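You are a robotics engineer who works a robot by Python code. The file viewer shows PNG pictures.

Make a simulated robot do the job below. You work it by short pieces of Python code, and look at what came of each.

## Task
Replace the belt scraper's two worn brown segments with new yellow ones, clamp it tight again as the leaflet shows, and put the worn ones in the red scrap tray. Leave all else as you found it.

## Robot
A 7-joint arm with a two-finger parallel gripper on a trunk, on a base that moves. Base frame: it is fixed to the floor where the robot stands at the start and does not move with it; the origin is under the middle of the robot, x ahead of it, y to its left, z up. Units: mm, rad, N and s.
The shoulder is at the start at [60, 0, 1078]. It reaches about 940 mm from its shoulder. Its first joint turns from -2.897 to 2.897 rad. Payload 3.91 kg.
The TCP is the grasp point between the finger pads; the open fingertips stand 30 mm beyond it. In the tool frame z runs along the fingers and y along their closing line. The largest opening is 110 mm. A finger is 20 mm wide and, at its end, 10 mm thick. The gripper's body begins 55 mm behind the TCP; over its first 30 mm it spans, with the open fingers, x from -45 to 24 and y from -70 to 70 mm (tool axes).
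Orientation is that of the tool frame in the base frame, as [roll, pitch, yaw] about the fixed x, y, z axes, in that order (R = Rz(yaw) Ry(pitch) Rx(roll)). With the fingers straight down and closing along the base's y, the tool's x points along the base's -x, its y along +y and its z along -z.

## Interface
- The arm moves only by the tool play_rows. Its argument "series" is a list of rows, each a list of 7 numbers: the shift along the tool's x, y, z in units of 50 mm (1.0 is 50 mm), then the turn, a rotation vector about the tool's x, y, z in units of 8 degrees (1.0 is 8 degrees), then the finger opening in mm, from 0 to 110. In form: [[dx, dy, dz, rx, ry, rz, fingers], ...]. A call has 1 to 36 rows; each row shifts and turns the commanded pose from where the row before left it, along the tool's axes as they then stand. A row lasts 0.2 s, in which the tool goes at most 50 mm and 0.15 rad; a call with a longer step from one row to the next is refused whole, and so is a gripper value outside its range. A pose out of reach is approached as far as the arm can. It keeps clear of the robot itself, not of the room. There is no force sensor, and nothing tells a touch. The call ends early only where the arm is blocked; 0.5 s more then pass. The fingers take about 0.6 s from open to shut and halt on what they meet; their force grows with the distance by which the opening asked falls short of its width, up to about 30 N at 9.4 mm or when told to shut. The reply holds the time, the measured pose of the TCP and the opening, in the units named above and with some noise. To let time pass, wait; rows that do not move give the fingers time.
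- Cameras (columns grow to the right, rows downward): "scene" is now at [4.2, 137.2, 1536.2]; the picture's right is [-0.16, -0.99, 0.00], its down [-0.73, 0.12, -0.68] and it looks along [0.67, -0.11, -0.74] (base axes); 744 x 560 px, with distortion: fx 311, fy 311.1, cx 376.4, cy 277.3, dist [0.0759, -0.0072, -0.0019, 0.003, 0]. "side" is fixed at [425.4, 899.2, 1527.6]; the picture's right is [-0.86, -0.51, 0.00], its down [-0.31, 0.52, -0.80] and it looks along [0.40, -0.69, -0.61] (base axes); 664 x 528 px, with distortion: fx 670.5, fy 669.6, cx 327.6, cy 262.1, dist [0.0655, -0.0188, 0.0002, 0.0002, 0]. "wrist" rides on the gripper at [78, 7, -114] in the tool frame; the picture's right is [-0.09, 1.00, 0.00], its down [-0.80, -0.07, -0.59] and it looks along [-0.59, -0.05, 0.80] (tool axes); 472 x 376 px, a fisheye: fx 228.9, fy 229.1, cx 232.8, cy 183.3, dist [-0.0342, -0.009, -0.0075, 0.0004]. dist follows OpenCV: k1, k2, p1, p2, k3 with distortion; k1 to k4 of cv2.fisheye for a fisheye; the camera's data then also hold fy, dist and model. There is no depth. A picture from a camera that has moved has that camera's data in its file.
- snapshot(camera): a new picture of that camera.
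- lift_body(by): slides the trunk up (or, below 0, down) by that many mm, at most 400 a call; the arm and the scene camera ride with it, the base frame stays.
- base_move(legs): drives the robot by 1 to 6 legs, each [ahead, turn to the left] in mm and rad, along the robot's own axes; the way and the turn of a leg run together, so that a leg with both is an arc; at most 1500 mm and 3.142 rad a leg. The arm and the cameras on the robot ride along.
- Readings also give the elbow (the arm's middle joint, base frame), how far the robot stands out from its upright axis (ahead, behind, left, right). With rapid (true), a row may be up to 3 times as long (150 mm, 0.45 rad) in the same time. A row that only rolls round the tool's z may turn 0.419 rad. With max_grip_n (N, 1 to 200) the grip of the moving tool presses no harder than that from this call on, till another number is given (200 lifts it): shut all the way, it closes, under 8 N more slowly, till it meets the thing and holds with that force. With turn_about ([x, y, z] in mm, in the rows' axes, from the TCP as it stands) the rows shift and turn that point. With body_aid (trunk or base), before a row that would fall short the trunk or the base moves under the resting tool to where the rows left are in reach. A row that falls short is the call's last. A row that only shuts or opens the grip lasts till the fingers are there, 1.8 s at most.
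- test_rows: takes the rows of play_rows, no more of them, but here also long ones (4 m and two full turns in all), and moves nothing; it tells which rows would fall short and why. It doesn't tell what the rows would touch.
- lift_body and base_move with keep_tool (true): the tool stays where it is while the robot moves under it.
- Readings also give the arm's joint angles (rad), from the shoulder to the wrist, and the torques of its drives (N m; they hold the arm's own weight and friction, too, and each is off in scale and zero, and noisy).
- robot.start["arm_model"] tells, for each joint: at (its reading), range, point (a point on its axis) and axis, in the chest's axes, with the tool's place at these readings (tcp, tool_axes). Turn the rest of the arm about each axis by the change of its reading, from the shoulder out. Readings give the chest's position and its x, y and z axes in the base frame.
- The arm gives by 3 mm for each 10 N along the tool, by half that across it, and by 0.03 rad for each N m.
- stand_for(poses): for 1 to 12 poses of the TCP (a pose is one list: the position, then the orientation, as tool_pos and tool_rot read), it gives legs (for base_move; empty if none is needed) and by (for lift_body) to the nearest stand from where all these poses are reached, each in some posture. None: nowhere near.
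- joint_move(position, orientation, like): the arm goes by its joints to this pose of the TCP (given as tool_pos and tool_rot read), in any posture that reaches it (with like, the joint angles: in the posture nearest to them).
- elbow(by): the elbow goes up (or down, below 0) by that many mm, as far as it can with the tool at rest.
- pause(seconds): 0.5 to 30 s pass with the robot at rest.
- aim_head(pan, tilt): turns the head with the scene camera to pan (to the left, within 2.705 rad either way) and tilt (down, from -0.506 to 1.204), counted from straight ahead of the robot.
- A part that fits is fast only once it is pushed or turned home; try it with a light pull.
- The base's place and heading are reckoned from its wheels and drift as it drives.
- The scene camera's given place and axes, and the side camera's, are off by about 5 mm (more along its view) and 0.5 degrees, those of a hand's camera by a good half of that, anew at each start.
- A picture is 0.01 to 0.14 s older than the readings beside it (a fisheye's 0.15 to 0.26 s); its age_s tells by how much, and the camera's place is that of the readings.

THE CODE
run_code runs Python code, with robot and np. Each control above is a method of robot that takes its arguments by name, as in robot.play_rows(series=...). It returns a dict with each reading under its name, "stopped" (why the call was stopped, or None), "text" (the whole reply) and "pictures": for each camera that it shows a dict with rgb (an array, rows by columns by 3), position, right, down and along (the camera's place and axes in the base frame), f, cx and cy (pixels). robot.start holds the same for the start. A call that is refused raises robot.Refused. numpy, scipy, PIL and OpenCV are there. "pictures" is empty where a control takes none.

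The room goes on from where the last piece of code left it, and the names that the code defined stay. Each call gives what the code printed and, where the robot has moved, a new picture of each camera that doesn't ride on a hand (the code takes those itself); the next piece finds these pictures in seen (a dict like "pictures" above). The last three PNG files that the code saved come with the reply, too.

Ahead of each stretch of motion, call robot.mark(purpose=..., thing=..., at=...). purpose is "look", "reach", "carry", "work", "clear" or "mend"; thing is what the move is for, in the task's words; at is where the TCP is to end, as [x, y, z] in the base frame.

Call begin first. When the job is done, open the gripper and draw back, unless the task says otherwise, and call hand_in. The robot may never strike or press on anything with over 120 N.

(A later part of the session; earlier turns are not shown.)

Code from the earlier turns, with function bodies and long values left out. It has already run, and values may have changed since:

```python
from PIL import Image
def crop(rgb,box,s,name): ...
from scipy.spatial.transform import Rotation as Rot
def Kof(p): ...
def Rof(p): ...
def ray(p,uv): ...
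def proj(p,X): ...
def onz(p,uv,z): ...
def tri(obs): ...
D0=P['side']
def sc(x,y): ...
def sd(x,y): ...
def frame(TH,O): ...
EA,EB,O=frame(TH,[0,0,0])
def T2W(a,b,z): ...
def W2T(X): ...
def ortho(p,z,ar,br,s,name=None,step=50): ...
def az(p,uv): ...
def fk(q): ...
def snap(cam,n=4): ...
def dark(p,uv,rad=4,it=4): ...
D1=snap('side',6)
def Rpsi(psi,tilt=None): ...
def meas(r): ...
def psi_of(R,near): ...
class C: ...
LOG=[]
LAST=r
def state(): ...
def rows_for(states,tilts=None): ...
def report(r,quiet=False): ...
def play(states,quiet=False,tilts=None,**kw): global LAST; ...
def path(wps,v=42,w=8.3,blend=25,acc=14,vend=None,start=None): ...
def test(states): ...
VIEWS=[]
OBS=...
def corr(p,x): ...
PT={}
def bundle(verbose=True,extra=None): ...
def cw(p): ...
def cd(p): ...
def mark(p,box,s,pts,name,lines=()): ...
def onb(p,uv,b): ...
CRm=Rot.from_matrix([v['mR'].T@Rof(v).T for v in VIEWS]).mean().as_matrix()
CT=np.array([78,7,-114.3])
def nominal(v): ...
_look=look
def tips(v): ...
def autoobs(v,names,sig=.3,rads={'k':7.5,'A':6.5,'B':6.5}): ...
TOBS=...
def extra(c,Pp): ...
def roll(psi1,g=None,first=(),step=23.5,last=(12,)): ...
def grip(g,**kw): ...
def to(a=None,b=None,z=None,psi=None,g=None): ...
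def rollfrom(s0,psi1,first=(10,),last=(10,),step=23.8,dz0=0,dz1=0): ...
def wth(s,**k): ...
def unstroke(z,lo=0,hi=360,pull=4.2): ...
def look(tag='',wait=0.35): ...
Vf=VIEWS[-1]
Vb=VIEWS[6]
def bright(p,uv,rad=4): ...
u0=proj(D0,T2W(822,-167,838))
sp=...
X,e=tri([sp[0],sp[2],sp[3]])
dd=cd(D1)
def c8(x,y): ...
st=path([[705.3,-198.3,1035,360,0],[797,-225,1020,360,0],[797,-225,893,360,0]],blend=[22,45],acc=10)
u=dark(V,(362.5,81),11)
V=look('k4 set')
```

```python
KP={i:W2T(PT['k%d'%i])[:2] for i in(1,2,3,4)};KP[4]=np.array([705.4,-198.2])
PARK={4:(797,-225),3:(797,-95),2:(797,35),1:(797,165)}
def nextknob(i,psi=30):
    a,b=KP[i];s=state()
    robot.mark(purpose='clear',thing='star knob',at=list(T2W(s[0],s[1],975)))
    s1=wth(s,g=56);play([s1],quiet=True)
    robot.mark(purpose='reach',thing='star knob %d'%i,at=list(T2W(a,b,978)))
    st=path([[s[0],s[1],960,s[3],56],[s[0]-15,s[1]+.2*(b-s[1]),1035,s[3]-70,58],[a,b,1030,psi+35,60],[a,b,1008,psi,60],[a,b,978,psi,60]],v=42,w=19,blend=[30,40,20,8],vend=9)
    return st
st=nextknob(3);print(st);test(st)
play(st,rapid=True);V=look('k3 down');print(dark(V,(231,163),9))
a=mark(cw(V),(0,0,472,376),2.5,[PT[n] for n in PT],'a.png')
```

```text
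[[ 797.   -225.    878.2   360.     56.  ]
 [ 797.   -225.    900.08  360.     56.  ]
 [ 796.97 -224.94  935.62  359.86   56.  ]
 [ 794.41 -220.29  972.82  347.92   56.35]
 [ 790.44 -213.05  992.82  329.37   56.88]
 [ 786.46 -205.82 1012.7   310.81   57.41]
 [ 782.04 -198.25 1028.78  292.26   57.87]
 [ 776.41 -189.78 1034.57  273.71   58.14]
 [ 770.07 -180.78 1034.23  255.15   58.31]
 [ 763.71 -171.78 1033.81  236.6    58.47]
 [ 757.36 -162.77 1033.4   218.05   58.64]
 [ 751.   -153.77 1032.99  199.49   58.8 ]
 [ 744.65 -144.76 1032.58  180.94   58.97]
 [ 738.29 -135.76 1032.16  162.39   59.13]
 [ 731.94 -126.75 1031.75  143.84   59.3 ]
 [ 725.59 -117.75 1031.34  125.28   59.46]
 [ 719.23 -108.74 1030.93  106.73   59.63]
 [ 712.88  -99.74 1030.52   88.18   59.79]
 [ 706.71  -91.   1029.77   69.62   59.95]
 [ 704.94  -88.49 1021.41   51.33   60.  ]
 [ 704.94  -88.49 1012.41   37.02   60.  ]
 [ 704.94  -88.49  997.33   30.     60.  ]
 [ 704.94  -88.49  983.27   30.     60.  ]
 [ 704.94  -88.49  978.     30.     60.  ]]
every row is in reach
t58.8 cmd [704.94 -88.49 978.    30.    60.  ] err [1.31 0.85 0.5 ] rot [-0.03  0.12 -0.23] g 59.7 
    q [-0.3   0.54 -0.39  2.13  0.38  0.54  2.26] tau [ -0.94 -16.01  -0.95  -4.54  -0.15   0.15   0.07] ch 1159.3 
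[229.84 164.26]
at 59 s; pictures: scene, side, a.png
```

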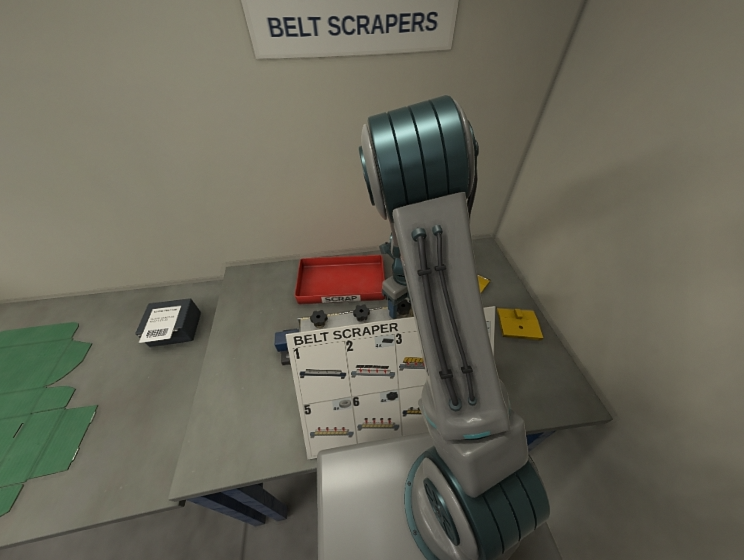

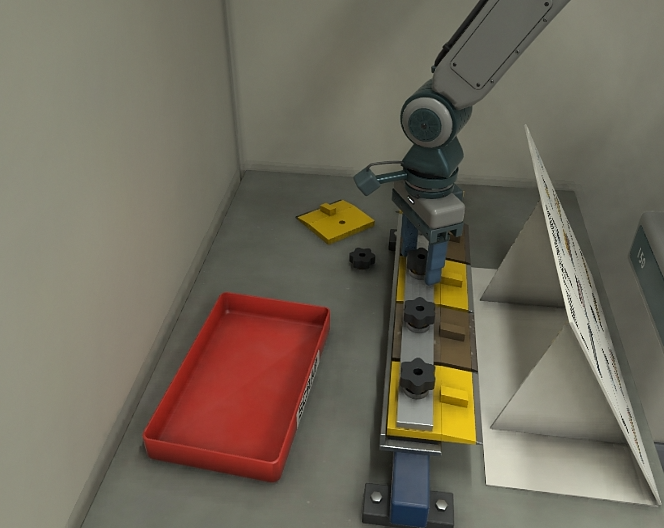

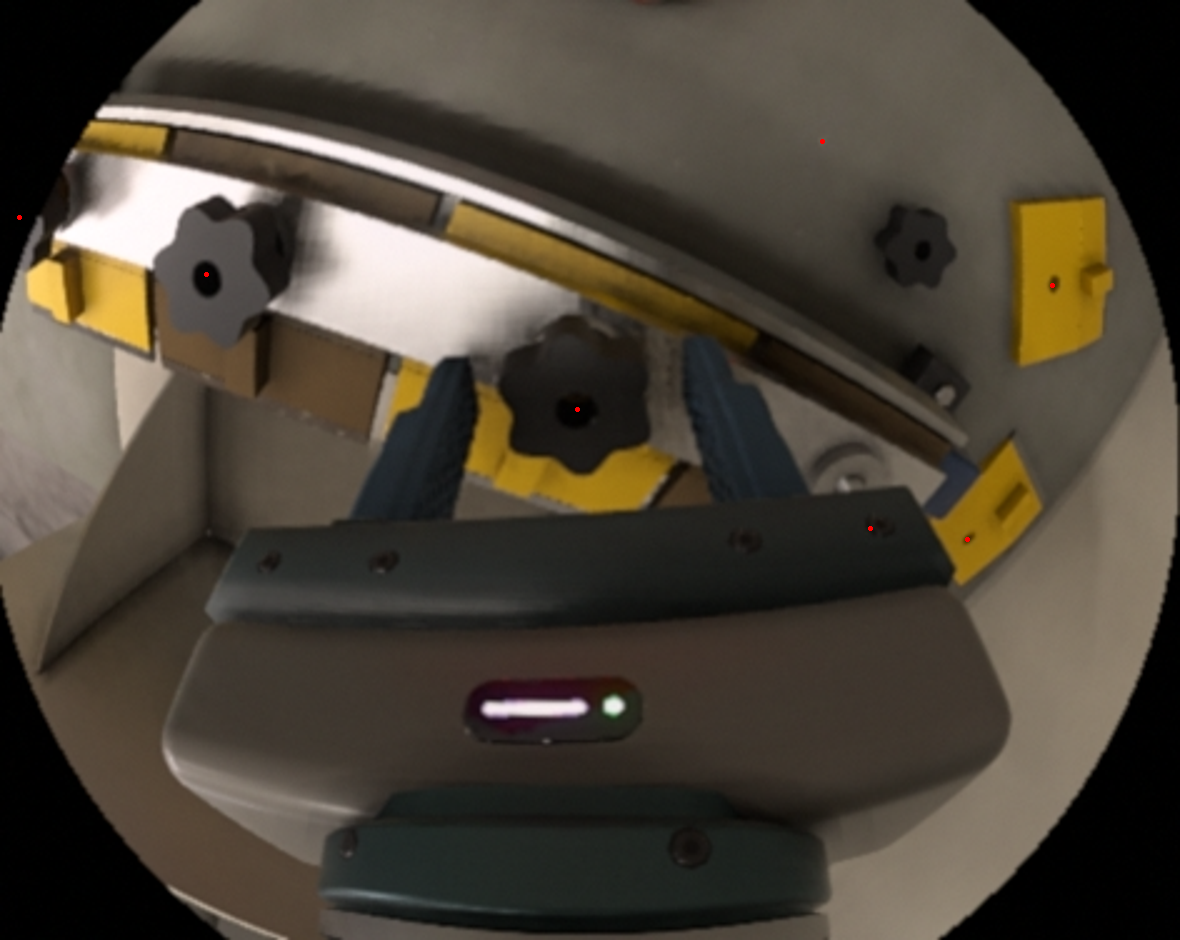

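```python
OBS[:]=[o for o in OBS if not(o[0]=='w' and o[1] is VIEWS[2])]
autoobs(V,['k2','k3'])
def first_stroke(hi):
    s2=to(g=0);play(np.vstack([[s2],rollfrom(s2,hi,first=(4,9,16),last=(10,),dz0=0.7)]))
def stroke(z,lo,hi,pull=0):
    s1=to(g=56);back=rollfrom(s1,lo,first=(12,),last=(8,),dz1=z-s1[2])
    play(np.vstack([[s1],back]),quiet=True);V=look('back');h0=dark(V,(231,163),9)
    s2=wth(back[-1],g=0);fw=rollfrom(s2,hi,first=(8,),last=(8,),dz0=.8,dz1=pull)
    play(np.vstack([[s2],fw]));print('  hole',h0,'z',z)
    return LOG[-1]['e'][2]>-0.5
robot.mark(purpose='work',thing='star knob 3',at=list(C.p))
first_stroke(360)
stroke(979.4,0,360);stroke(980.9,0,360);print(stroke(982.4,0,360,pull=4.5))
V=look('k3 4');a=mark(cw(V),(0,0,472,376),2.5,[PT[n] for n in PT],'a.png')
```

```text
k2 [ 82.36 111.28] [0.07 1.92]
k3 [229.87 164.23] [-0.44  1.05]
t63.3 cmd [704.94 -88.49 978.7  360.     0.  ] err [1.11 0.61 2.4 ] rot [-0.03  0.   -0.03] g 38.6 
    q [ 0.81  0.78  1.    2.13 -0.97  0.8  -2.31] tau [  0.36 -15.13   5.76  -3.77  -0.47   0.53   0.01] ch 1159.1 
t71.9 cmd [704.94 -88.49 980.2  360.     0.  ] err [0.97 0.56 1.9 ] rot [-0.26 -0.    0.2 ] g 38.3 
    q [ 0.82  0.78  1.02  2.13 -0.98  0.81 -2.31] tau [  0.26 -14.77   6.19  -3.85  -0.31  -0.03   0.09] ch 1157.2 
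  hole [230.74 164.58] z 979.4
t80.5 cmd [704.94 -88.49 981.7  360.     0.  ] err [0.71 1.21 1.7 ] rot [ 0.09 -0.06 -0.25] g 38.5 
    q [ 0.82  0.77  1.01  2.13 -0.97  0.8  -2.31] tau [  0.67 -14.71   4.79  -4.3   -0.75   0.78   0.04] ch 1158.6 
  hole [231.26 163.94] z 980.9
t88.9 cmd [704.94 -88.49 987.7  360.     0.  ] err [ 0.8   1.17 -2.7 ] rot [ 0.26 -0.   -0.37] g 38.2 
    q [ 0.83  0.77  1.02  2.13 -0.96  0.8  -2.31] tau [  0.59 -18.96   8.17  -6.15  -0.74   0.49   0.  ] ch 1157.9 
  hole [231.12 163.95] z 982.4
False
at 89 s; pictures: scene, side, a.png
```

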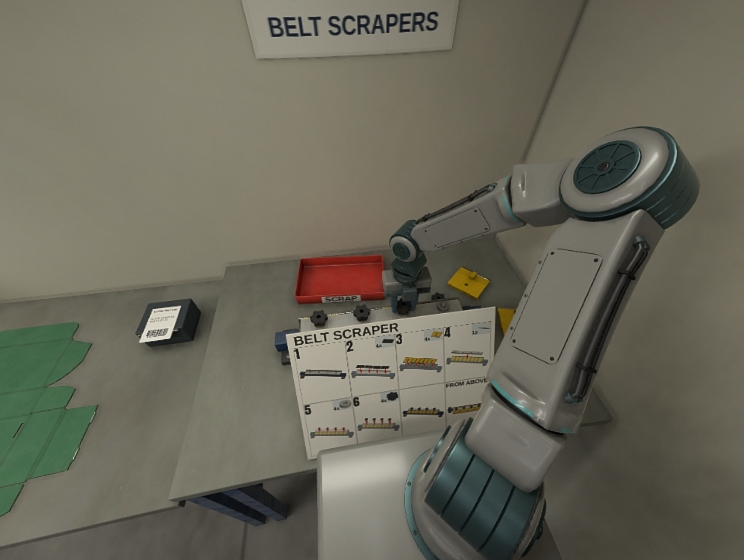

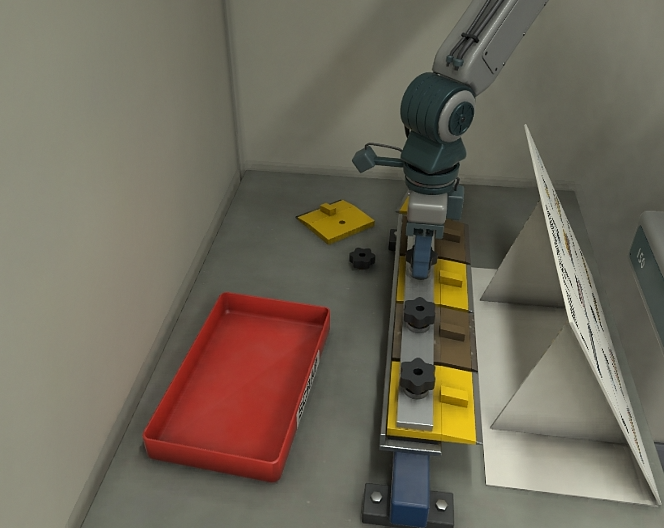

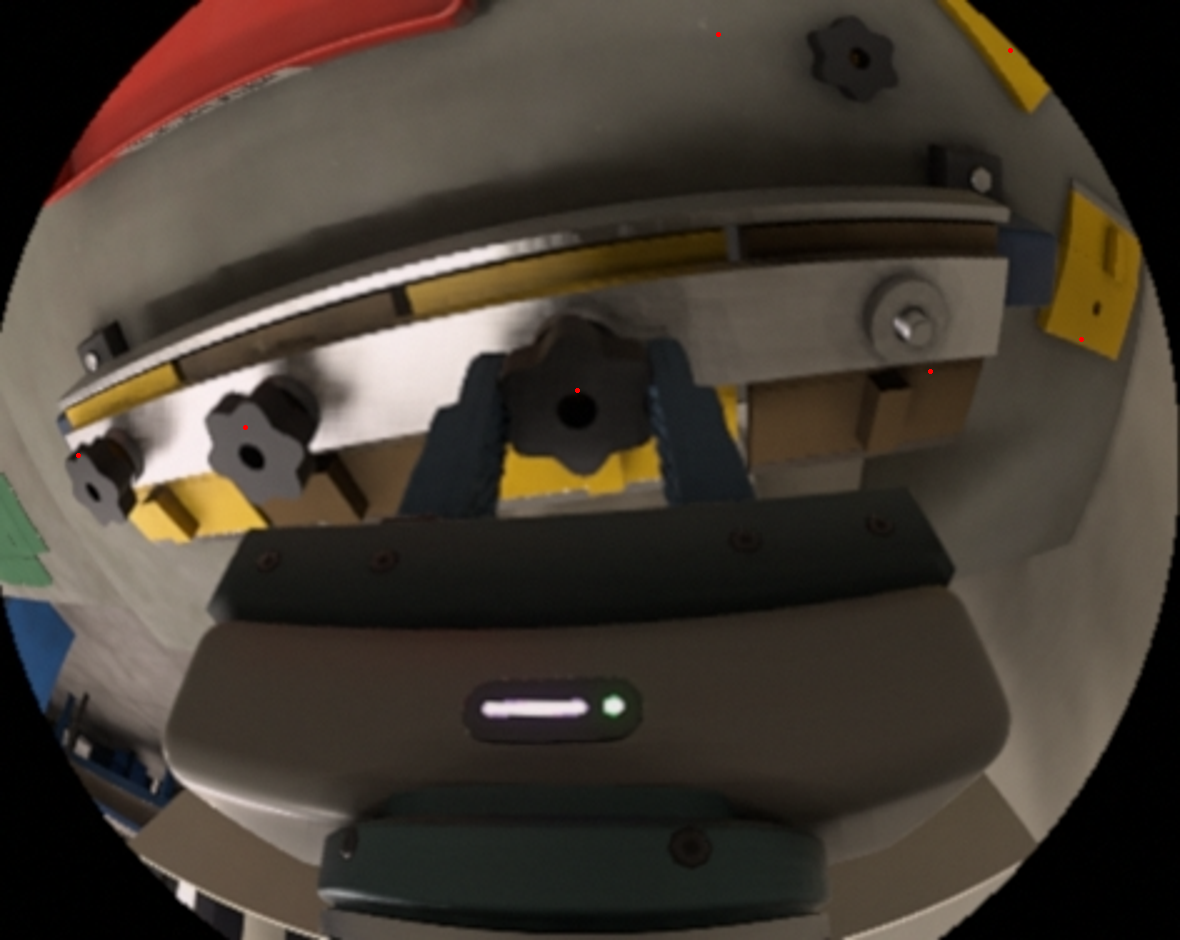

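```python
play([to(z=983.9)],quiet=True)
free=stroke(983.9,120,240,pull=3.5);print('4.25 turns',free)
if not free:
    play(rollfrom(state(),360,first=(8,),last=(8,),dz1=.7));print('4.58',LOG[-1]['e'][2]>-.5)
```

```text
t94.8 cmd [704.94 -88.49 988.2  240.     0.  ] err [1.14 0.7  2.  ] rot [ 0.17  0.07 -0.29] g 38.6 
    q [ 0.48  0.55  0.56  2.13 -0.51  0.6  -0.6 ] tau [ -0.63 -16.2    3.34  -5.    -0.03   0.26   0.05] ch 1159.7 
  hole [230.23 164.07] z 983.9
4.25 turns True
at 95 s; pictures: scene, side
```

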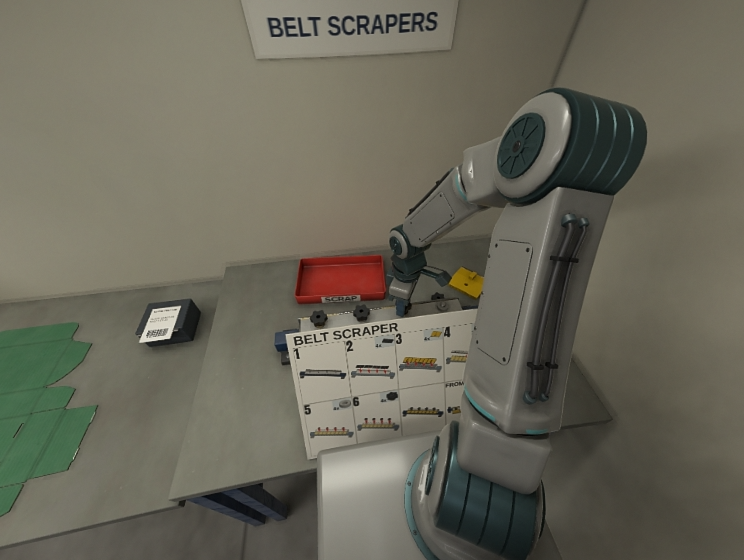

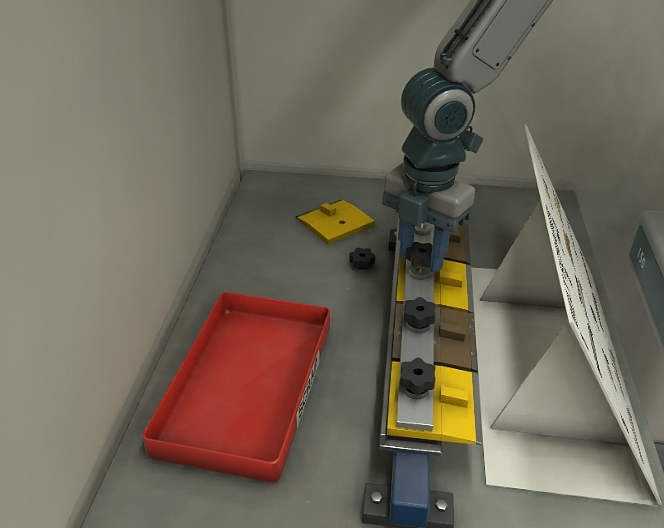

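```python
def toolcam():
    v=dict(VIEWS[-1]);v['position']=CT;v['right'],v['down'],v['along']=CRm.T;return cw(v)
def knobz(uv):
    tc=toolcam();d=ray(tc,uv);o=tc['position'];return o+d*(-o[0]/d[0])
for vv in(161.5,162,164): print(vv,knobz((230.3,vv)))
def hold(st,n=1): return np.vstack([st]+[st[-1:]]*n)
def park_knob(i):
    V=look('in hand');kz=knobz(dark(V,(231,163),9))[2];zc=871.7+(kz-knobz((230.3,161.6))[2]);print('knob top in tool',kz,'contact',zc)
    a,b=PARK[i];s=state()
    robot.mark(purpose='carry',thing='star knob %d'%i,at=list(T2W(a,b,zc-1)))
    st=path([[s[0],s[1],1025,s[3],0],[a,b,1015,360+.15*(s[3]-360),0],[a,b,975,360,0],[a,b,zc-1,360,0]],v=42,w=19,blend=[20,30,10],acc=12,vend=7)
    print(len(st));play(st,rapid=True)
park_knob(3)
```

```text
161.5 [ 0.   -0.02 13.81]
162 [ 0.   -0.02 13.17]
164 [ 0.    0.   10.66]
knob top in tool 11.431378738173748 contact 869.4489318656812
15
t98.0 cmd [797.   -95.   868.45 360.     0.  ] err [-0.22  0.01  3.15] rot [ 0.04  0.23 -0.66] g 38.6 
    q [ 0.61  1.09  0.8   1.78 -1.1   0.79 -2.34] tau [ -0.8  -18.1    5.42  -3.47  -0.53   0.     0.06] ch 1157.8
at 98 s; pictures: scene, side
```

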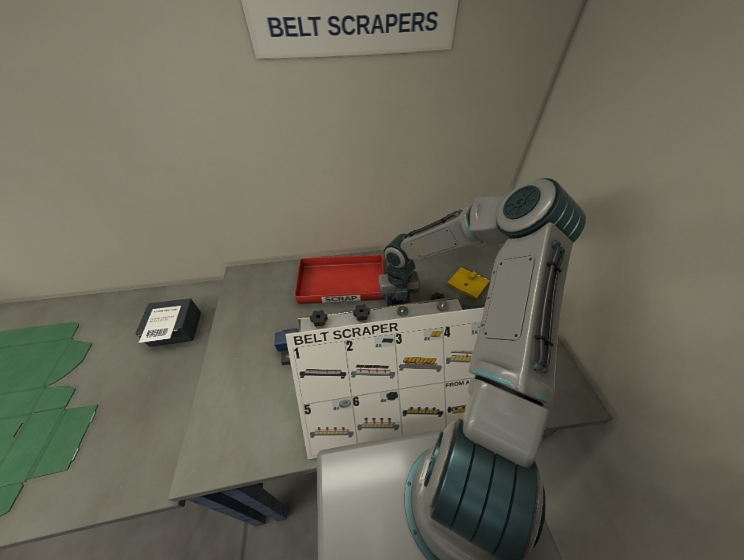

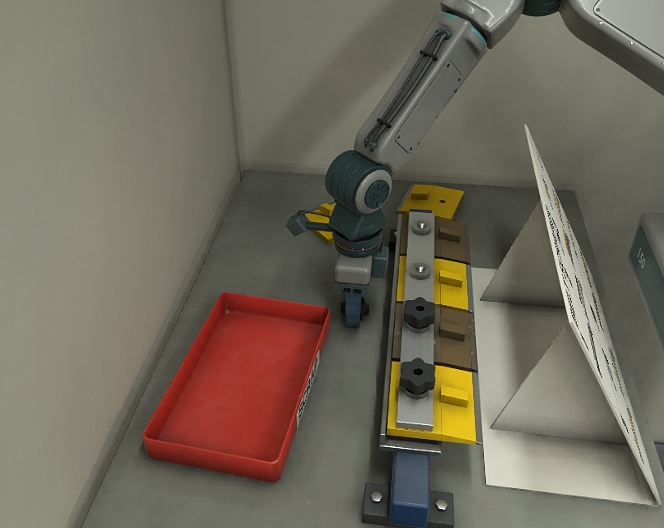

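```python
s=bundle(extra=extra,verbose=False)
for i in(1,2,3,4): KP[i]=W2T(PT['k%d'%i])[:2]
print(KP)
st=nextknob(2);play(hold(st),rapid=True);V=look('k2 down');print(dark(V,(231,163),9),knobz(dark(V,(231,163),9)))
a=mark(cw(V),(0,0,472,376),2.5,[PT[n] for n in PT],'a.png')
```

```text
{1: array([702.79, 130.52]), 2: array([703.67,  20.98]), 3: array([704.55, -88.53]), 4: array([ 705.45, -198.07])}
t103.8 cmd [703.67  20.98 978.    30.    60.  ] err [ 1.83 -0.1   0.1 ] rot [-0.02 -0.27 -0.63] g 59.6 
    q [-0.43  0.54 -0.23  2.1   0.23  0.53  2.66] tau [ -0.25 -17.45  -0.21  -5.01  -0.18   0.28   0.  ] ch 1158.1 
[228.83 163.52] [ 0.   -0.88 11.5 ]
at 104 s; pictures: scene, side, a.png
```

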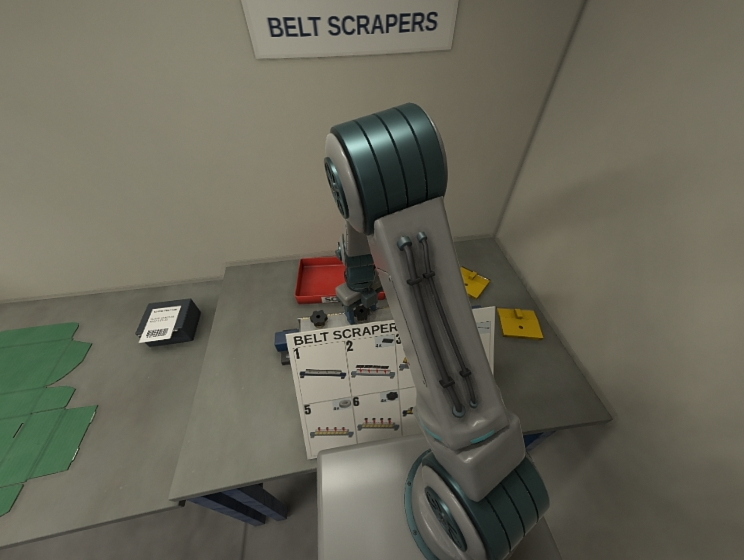

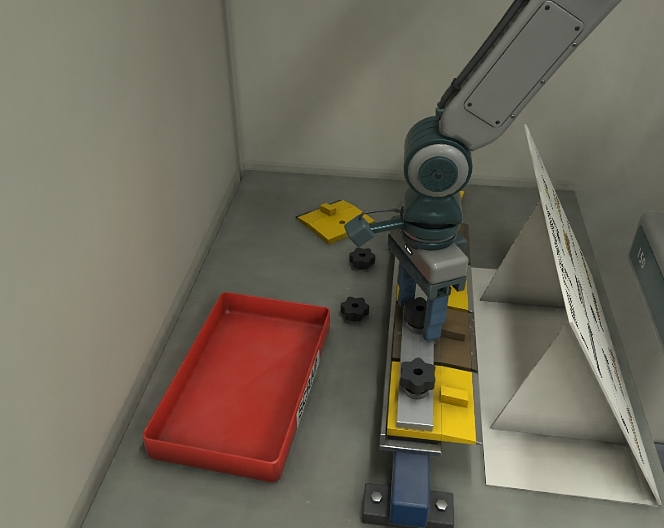

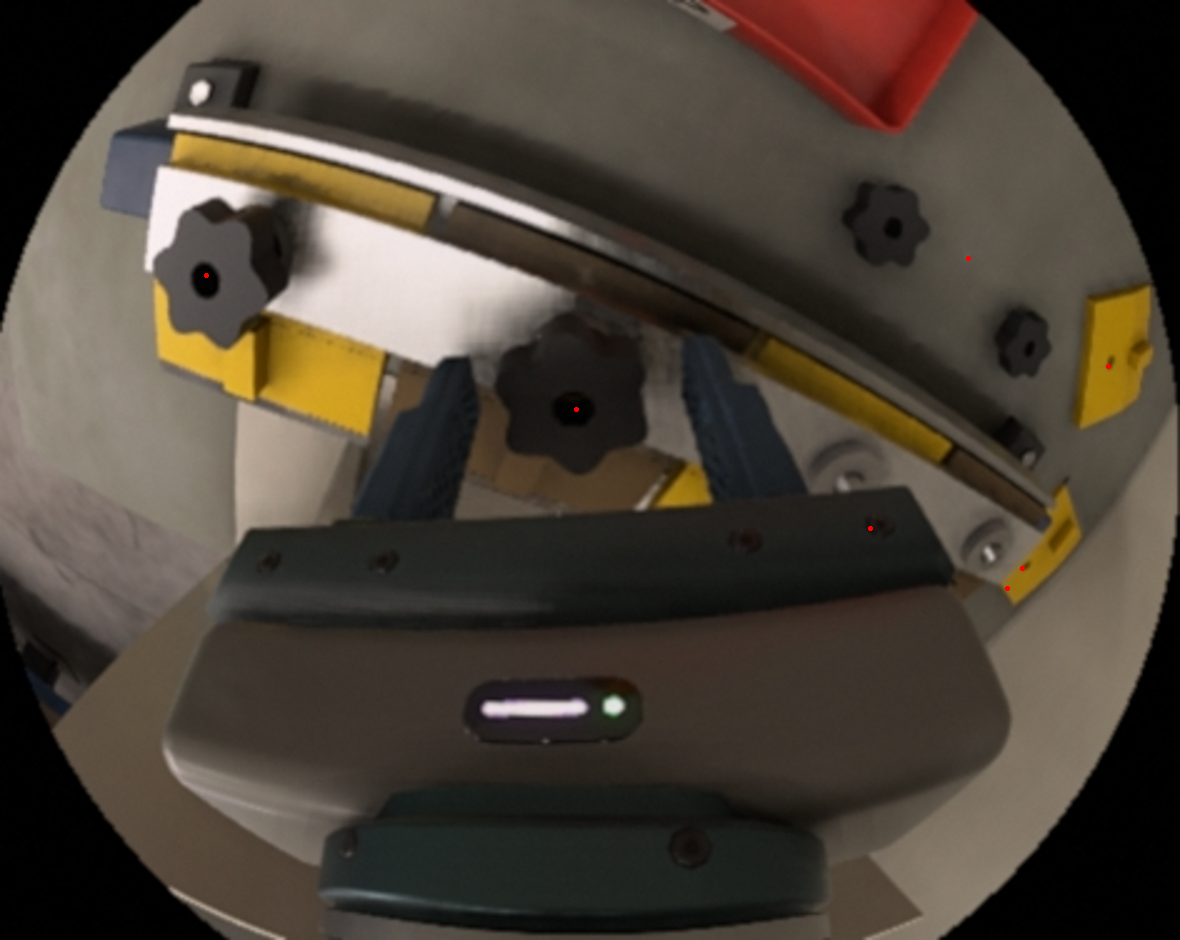

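```python
def nominal(v):
    v['position0']=v.get('position0',v['position']);R=Rot.from_matrix([v['cR'],v['mR']]).mean(weights=[.3,.7]).as_matrix()
    dy=Rot.from_matrix(v['mR']@R.T).as_rotvec()[2];R=Rot.from_rotvec([0,0,dy*.7]).as_matrix()@R
    v['R']=R;v['position']=v['cp']+R@CT;v['right'],v['down'],v['along']=(R@CRm).T;return v
for v in VIEWS: nominal(v)
TOBS[:4]=[('w',VIEWS[2],VIEWS[2]['cp']+VIEWS[2]['R']@np.array(t),np.array(u)/5+[129.5,69.5],.8) for t,u in [((10,-32,30),(273,364)),((10,32,30),(733,319)),((-10,-32,30),(295,480)),((-10,32,30),(734,442))]]
autoobs(V,['k1','k2'])
def look(tag='',wait=0): return nominal(_look(tag))
def unscrew(i):
    V=VIEWS[-1];off=knobz(dark(V,(231,163),9));d=C.R@np.array([0,off[1]*.8,0]);da,db=d@EA,d@EB
    robot.mark(purpose='work',thing='star knob %d'%i,at=list(C.p))
    s2=to(g=0);fw=rollfrom(s2,360,first=(4,9,16),last=(10,),dz0=0.7);fw[:,0]+=da;fw[:,1]+=db
    play(np.vstack([[s2],fw]))
    for k in range(4): free=stroke(979.4+1.25*k,60,360,pull=4.5 if k==3 else 0)
    return free
free=unscrew(2);print(free)
if free: park_knob(2)
```

```text
k1 [ 81.77 111.8 ] [-0.13  0.6 ]
k2 [228.82 163.51] [-1.33  0.1 ]
t108.1 cmd [703.32  21.59 978.7  360.     0.  ] err [1.92 0.49 2.5 ] rot [ 0.03 -0.11 -0.83] g 38.5 
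    q [ 0.61  0.89  1.11  2.09 -1.08  0.91 -1.97] tau [  0.21 -15.36   7.28  -4.44  -0.57  -0.16  -0.02] ch 1158.3 
t115.5 cmd [703.32  21.59 980.2  360.     0.  ] err [-0.15  0.7   1.3 ] rot [ 0.09 -0.06 -0.48] g 38.3 
    q [ 0.61  0.89  1.12  2.09 -1.08  0.92 -1.98] tau [ -0.61 -16.31   8.15  -4.12  -0.43   0.1    0.04] ch 1157.4 
  hole [228.82 164.08] z 979.4
t122.8 cmd [703.32  21.59 981.45 360.     0.  ] err [1.91 0.71 2.25] rot [ 0.15 -0.23 -0.31] g 38.2 
    q [ 0.62  0.89  1.13  2.1  -1.08  0.92 -1.98] tau [  0.89 -16.44   7.25  -4.43  -0.74   0.46  -0.07] ch 1158.7 
  hole [230.1  163.62] z 980.65
t130.2 cmd [703.32  21.59 982.7  360.     0.  ] err [0.62 1.25 1.6 ] rot [ 0.21 -0.17 -0.54] g 38.4 
    q [ 0.62  0.89  1.13  2.09 -1.07  0.92 -1.98] tau [ -0.71 -15.18   7.2   -3.66  -0.42   0.27   0.  ] ch 1159.9 
  hole [229.42 163.8 ] z 981.9
t137.5 cmd [703.32  21.59 988.45 360.     0.  ] err [ 2.78 -0.3   1.15] rot [ 0.21 -0.17 -0.37] g 38.4 
    q [ 0.64  0.89  1.16  2.09 -1.07  0.94 -1.99] tau [ -0.37 -15.78   8.5   -3.86  -0.03   0.16   0.04] ch 1158.6 
  hole [229.23 163.73] z 983.15
True
knob top in tool 12.713897976452714 contact 870.6252710932432
11
t139.9 cmd [797.    35.   869.63 360.     0.  ] err [ 2.07 -0.64  2.27] rot [ 0.21 -0.17 -0.48] g 38.4 
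    q [ 0.42  1.19  0.93  1.73 -1.21  0.92 -2.06] tau [  0.34 -19.71   7.4   -2.46  -0.28   0.31  -0.01] ch 1157.3
at 140 s; pictures: scene, side
```

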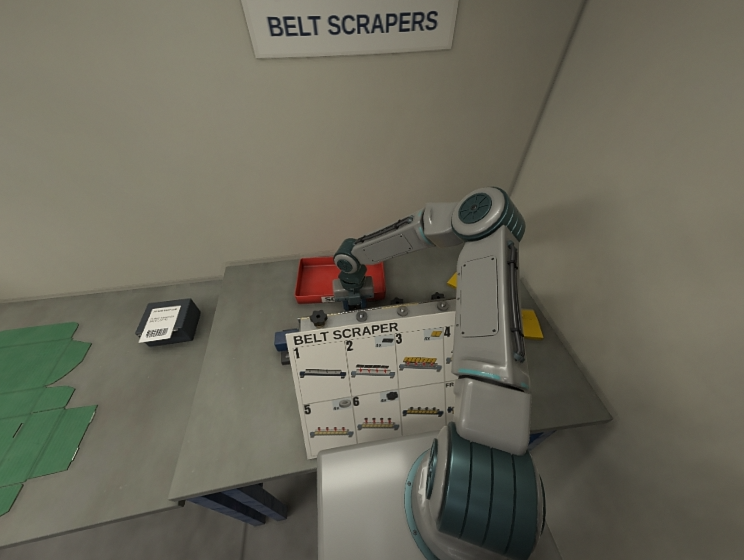

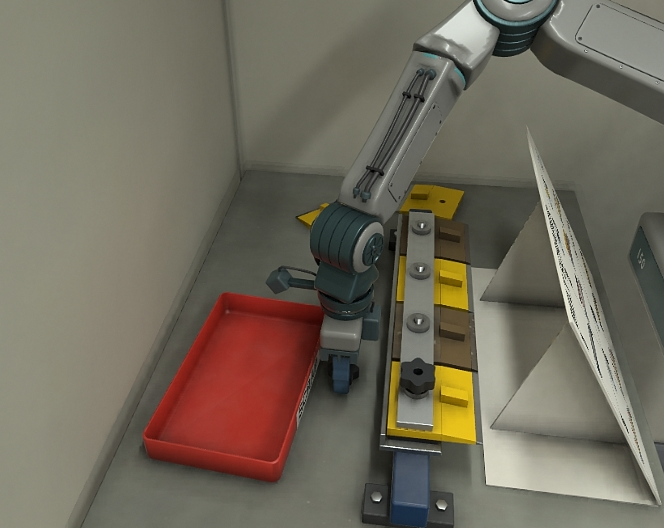

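```python
def side(): return robot.snapshot(camera='side')['pictures']['side']
def pair(imgs,box,s,name):
    ims=[Image.fromarray(np.clip(np.asarray(i),0,255).astype(np.uint8)).crop(box) for i in imgs];w,h=ims[0].size
    out=Image.new('RGB',(int(w*s)*len(ims),int(h*s)))
    for k,i in enumerate(ims): out.paste(i.resize((int(w*s),int(h*s)),Image.BICUBIC),(k*int(w*s),0))
    out.save(name)
Dn=side()
pair([D1['rgb'],Dn['rgb']],(490,100,590,230),6,'a.png')
d=np.abs(np.asarray(Dn['rgb'],float)-D1['rgb']).mean(2);Image.fromarray(np.clip(d*4,0,255).astype(np.uint8)).resize((1328,1056)).save('b.png')
print(W2T(LAST['elbow']))
```

```text
[ 628.92 -198.21 1280.5 ]
at 140 s; pictures: a.png, b.png
```

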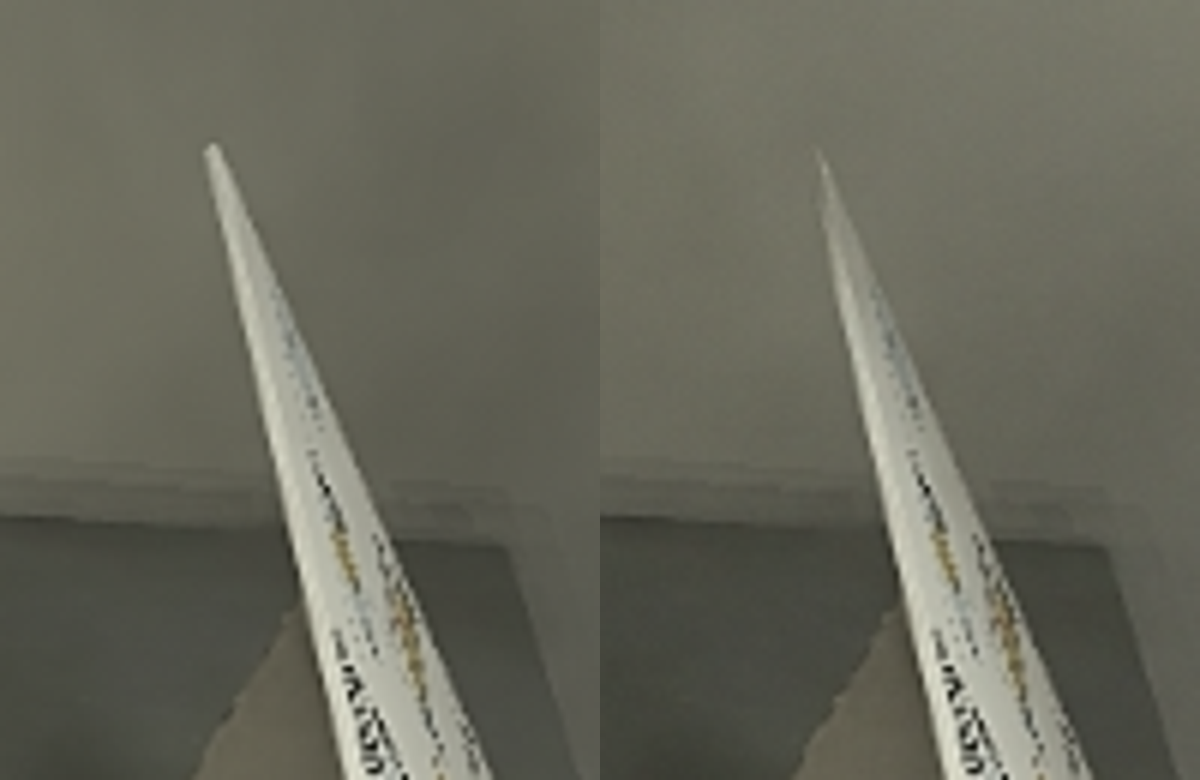

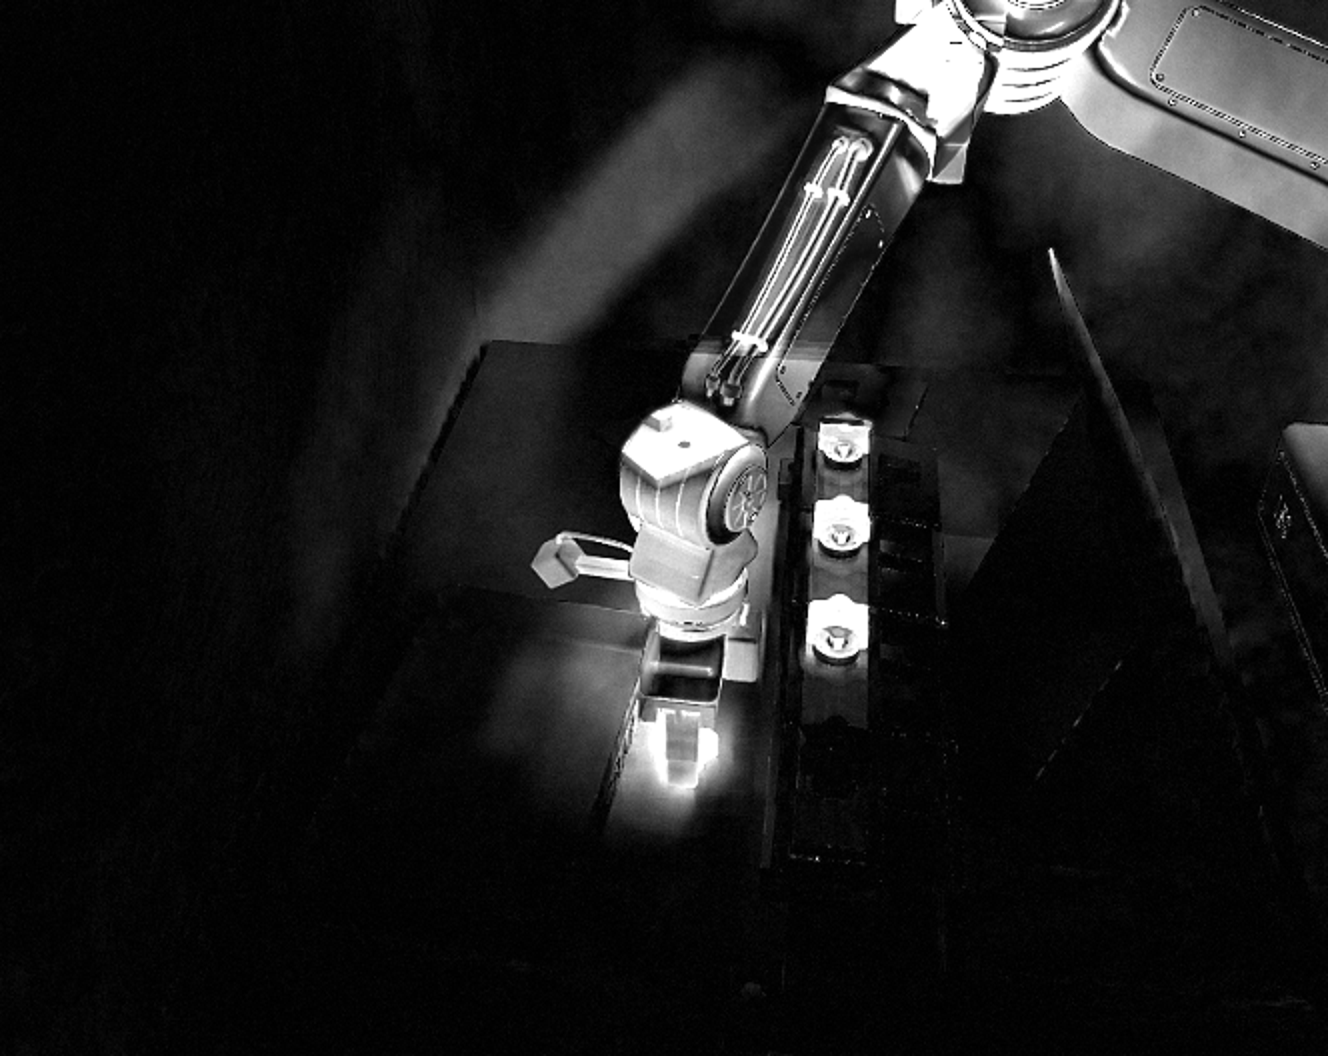

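```python
s=bundle(extra=extra,verbose=False)
for i in(1,2,3,4): KP[i]=W2T(PT['k%d'%i])[:2]
print(KP)
def rebase_yaw(d):
    C.psi+=d;C.R=Rpsi(C.psi,C.tilt)
rebase_yaw(-0.45)
KP[1]=KP[1]+[-.3,.6]
st=nextknob(1,90);test(st);play(hold(st),rapid=True);V=look('k1 down');print(dark(V,(231,163),9),knobz(dark(V,(231,163),9)))
a=mark(cw(V),(0,0,472,376),2.5,[PT[n] for n in PT],'a.png')
```

```text
{1: array([702.27, 130.89]), 2: array([703.3 ,  21.27]), 3: array([704.33, -88.4 ]), 4: array([ 705.37, -198.11])}
every row is in reach
t145.1 cmd [701.97 131.49 978.    90.    60.  ] err [ 2.   -0.57  0.9 ] rot [-0.17  0.15  0.1 ] g 59.8 
    q [-0.36  0.59  0.14  1.96 -0.14  0.6   2.16] tau [ -0.97 -18.03   1.58  -5.14  -0.21   0.09   0.08] ch 1157.9 
[229.95 161.52] [ 0.   -0.13 13.89]
at 145 s; pictures: scene, side, a.png
```

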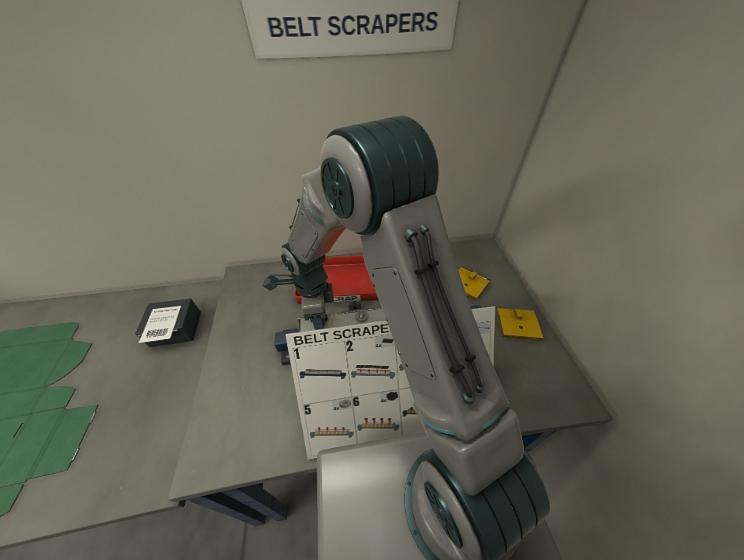

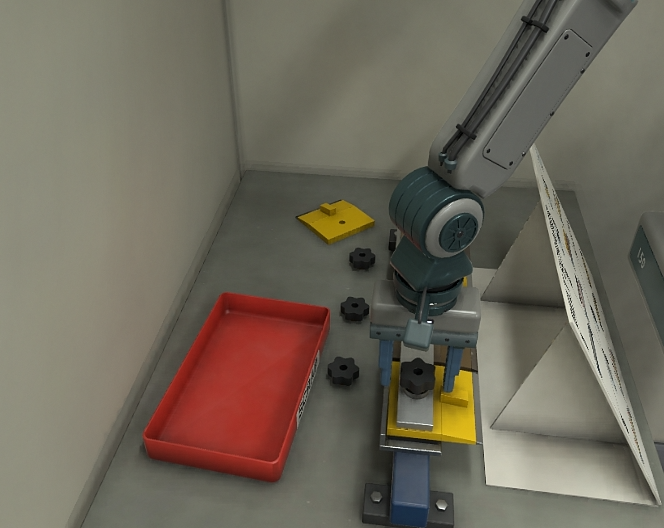

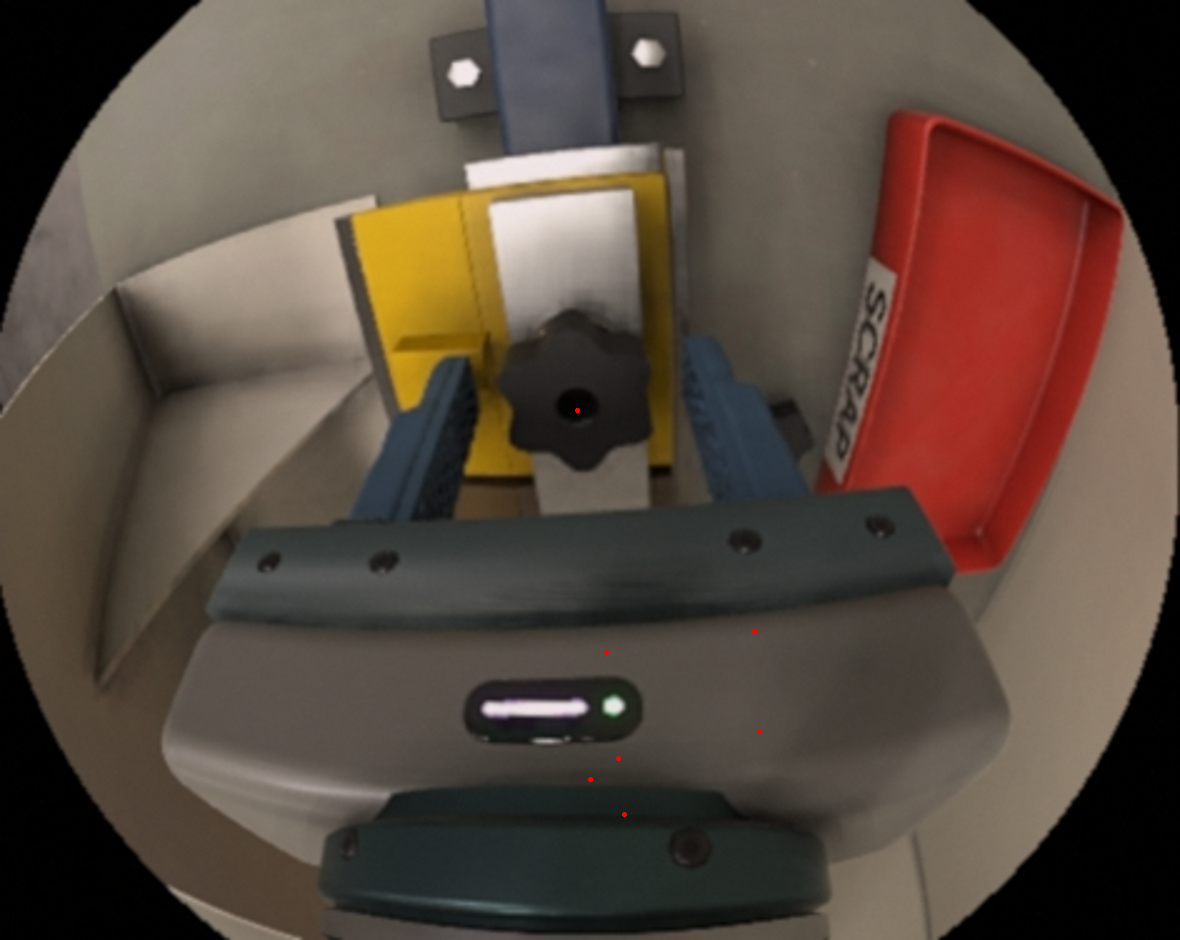

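```python
autoobs(V,['k1'])
robot.mark(purpose='work',thing='star knob 1',at=list(T2W(701.9,132.7,978)))
s1=to(a=701.9,b=132.7,g=48);s2=wth(s1,g=0);fw=rollfrom(s2,390,first=(4,9,16),last=(10,),dz0=0.7);test(np.vstack([[s1,s2],fw]))
play(np.vstack([[s1,s2],fw]))
for k in range(3): stroke(979.25+1.25*k,90,390)
print('elbow',W2T(LAST['elbow']))
free=stroke(983,30+60,405,pull=4.5);print(free,'elbow',W2T(LAST['elbow']))
```

```text
k1 [230.05 161.63] [-0.64 -2.26]
every row is in reach
t149.2 cmd [701.9 132.7 978.7 390.    0. ] err [ 1.32 -1.25  1.8 ] rot [0.07 0.17 0.46] g 38.6 
    q [ 0.38  1.05  1.21  1.96 -1.16  1.08 -2.29] tau [ -0.61 -17.51   9.21  -5.49  -1.06  -0.19  -0.02] ch 1158.0 
t156.6 cmd [701.9  132.7  980.05 390.     0.  ] err [ 1.75 -0.46  1.55] rot [ 0.14 -0.05  0.34] g 38.5 
    q [ 0.38  1.05  1.22  1.96 -1.17  1.09 -2.28] tau [ -0.15 -17.22   9.79  -3.64  -0.39   0.12   0.02] ch 1159.3 
  hole [229.19 164.37] z 979.25
t163.9 cmd [701.9 132.7 981.3 390.    0. ] err [ 1.66 -0.42  1.1 ] rot [0.18 0.1  0.23] g 38.3 
    q [ 0.39  1.06  1.23  1.96 -1.18  1.1  -2.28] tau [ -0.52 -17.53   9.34  -3.61  -0.27   0.11  -0.02] ch 1159.0 
  hole [231.11 164.02] z 980.5
t171.4 cmd [701.9  132.7  982.55 390.     0.  ] err [ 1.05 -0.59  0.55] rot [0.08 0.05 0.4 ] g 38.3 
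    q [ 0.39  1.06  1.24  1.96 -1.18  1.1  -2.28] tau [ -0.3  -17.54   9.61  -3.45  -0.51   0.01  -0.05] ch 1157.3 
  hole [229.96 164.31] z 981.75
elbow [ 614.08 -175.57 1334.  ]
t179.0 cmd [701.9 132.7 988.3 405.    0. ] err [ 1.5  -1.33  0.7 ] rot [ 0.14 -0.19  0.41] g 38.2 
    q [ 0.41  1.09  1.29  1.96 -1.21  1.15 -2.53] tau [ -0.73 -18.11   9.59  -3.22  -0.06   0.19   0.06] ch 1157.2 
  hole [229.91 163.18] z 983
True elbow [ 615.34 -185.3  1325.7 ]
at 179 s; pictures: scene, side
```

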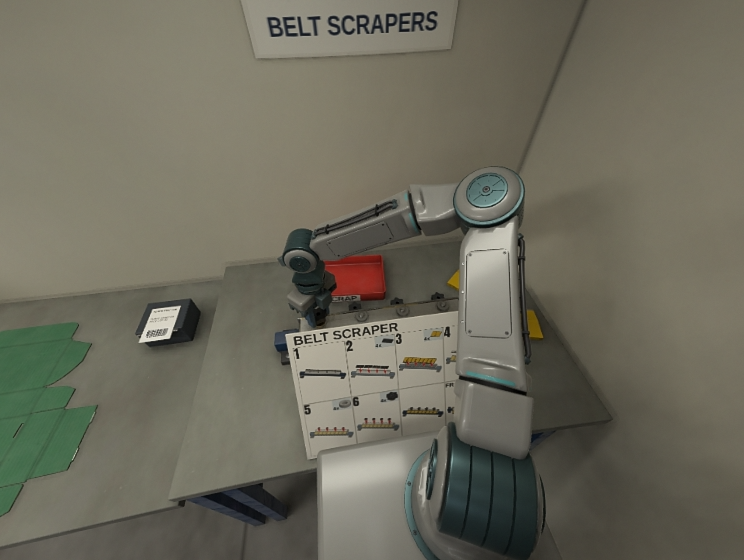

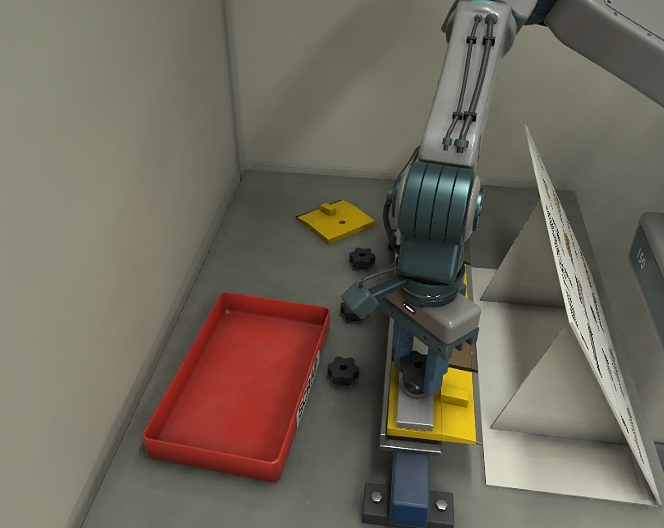

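```python
park_knob(1);print('elbow',W2T(LAST['elbow']))
Dn=side();crop(Dn['rgb'],(380,200,470,400),6,'a.png')
```

```text
knob top in tool 9.98894638239021 contact 867.9316891165965
11
t181.3 cmd [797.   165.   866.93 360.     0.  ] err [3.47 1.03 3.17] rot [-0.03 -0.29  0.43] g 38.2 
    q [ 0.16  1.28  0.99  1.55 -1.22  1.02 -1.94] tau [ -0.67 -18.07   6.56  -1.95  -0.11   0.25   0.04] ch 1157.8 
elbow [ 657.45 -106.   1246.5 ]
at 181 s; pictures: scene, side, a.png
```

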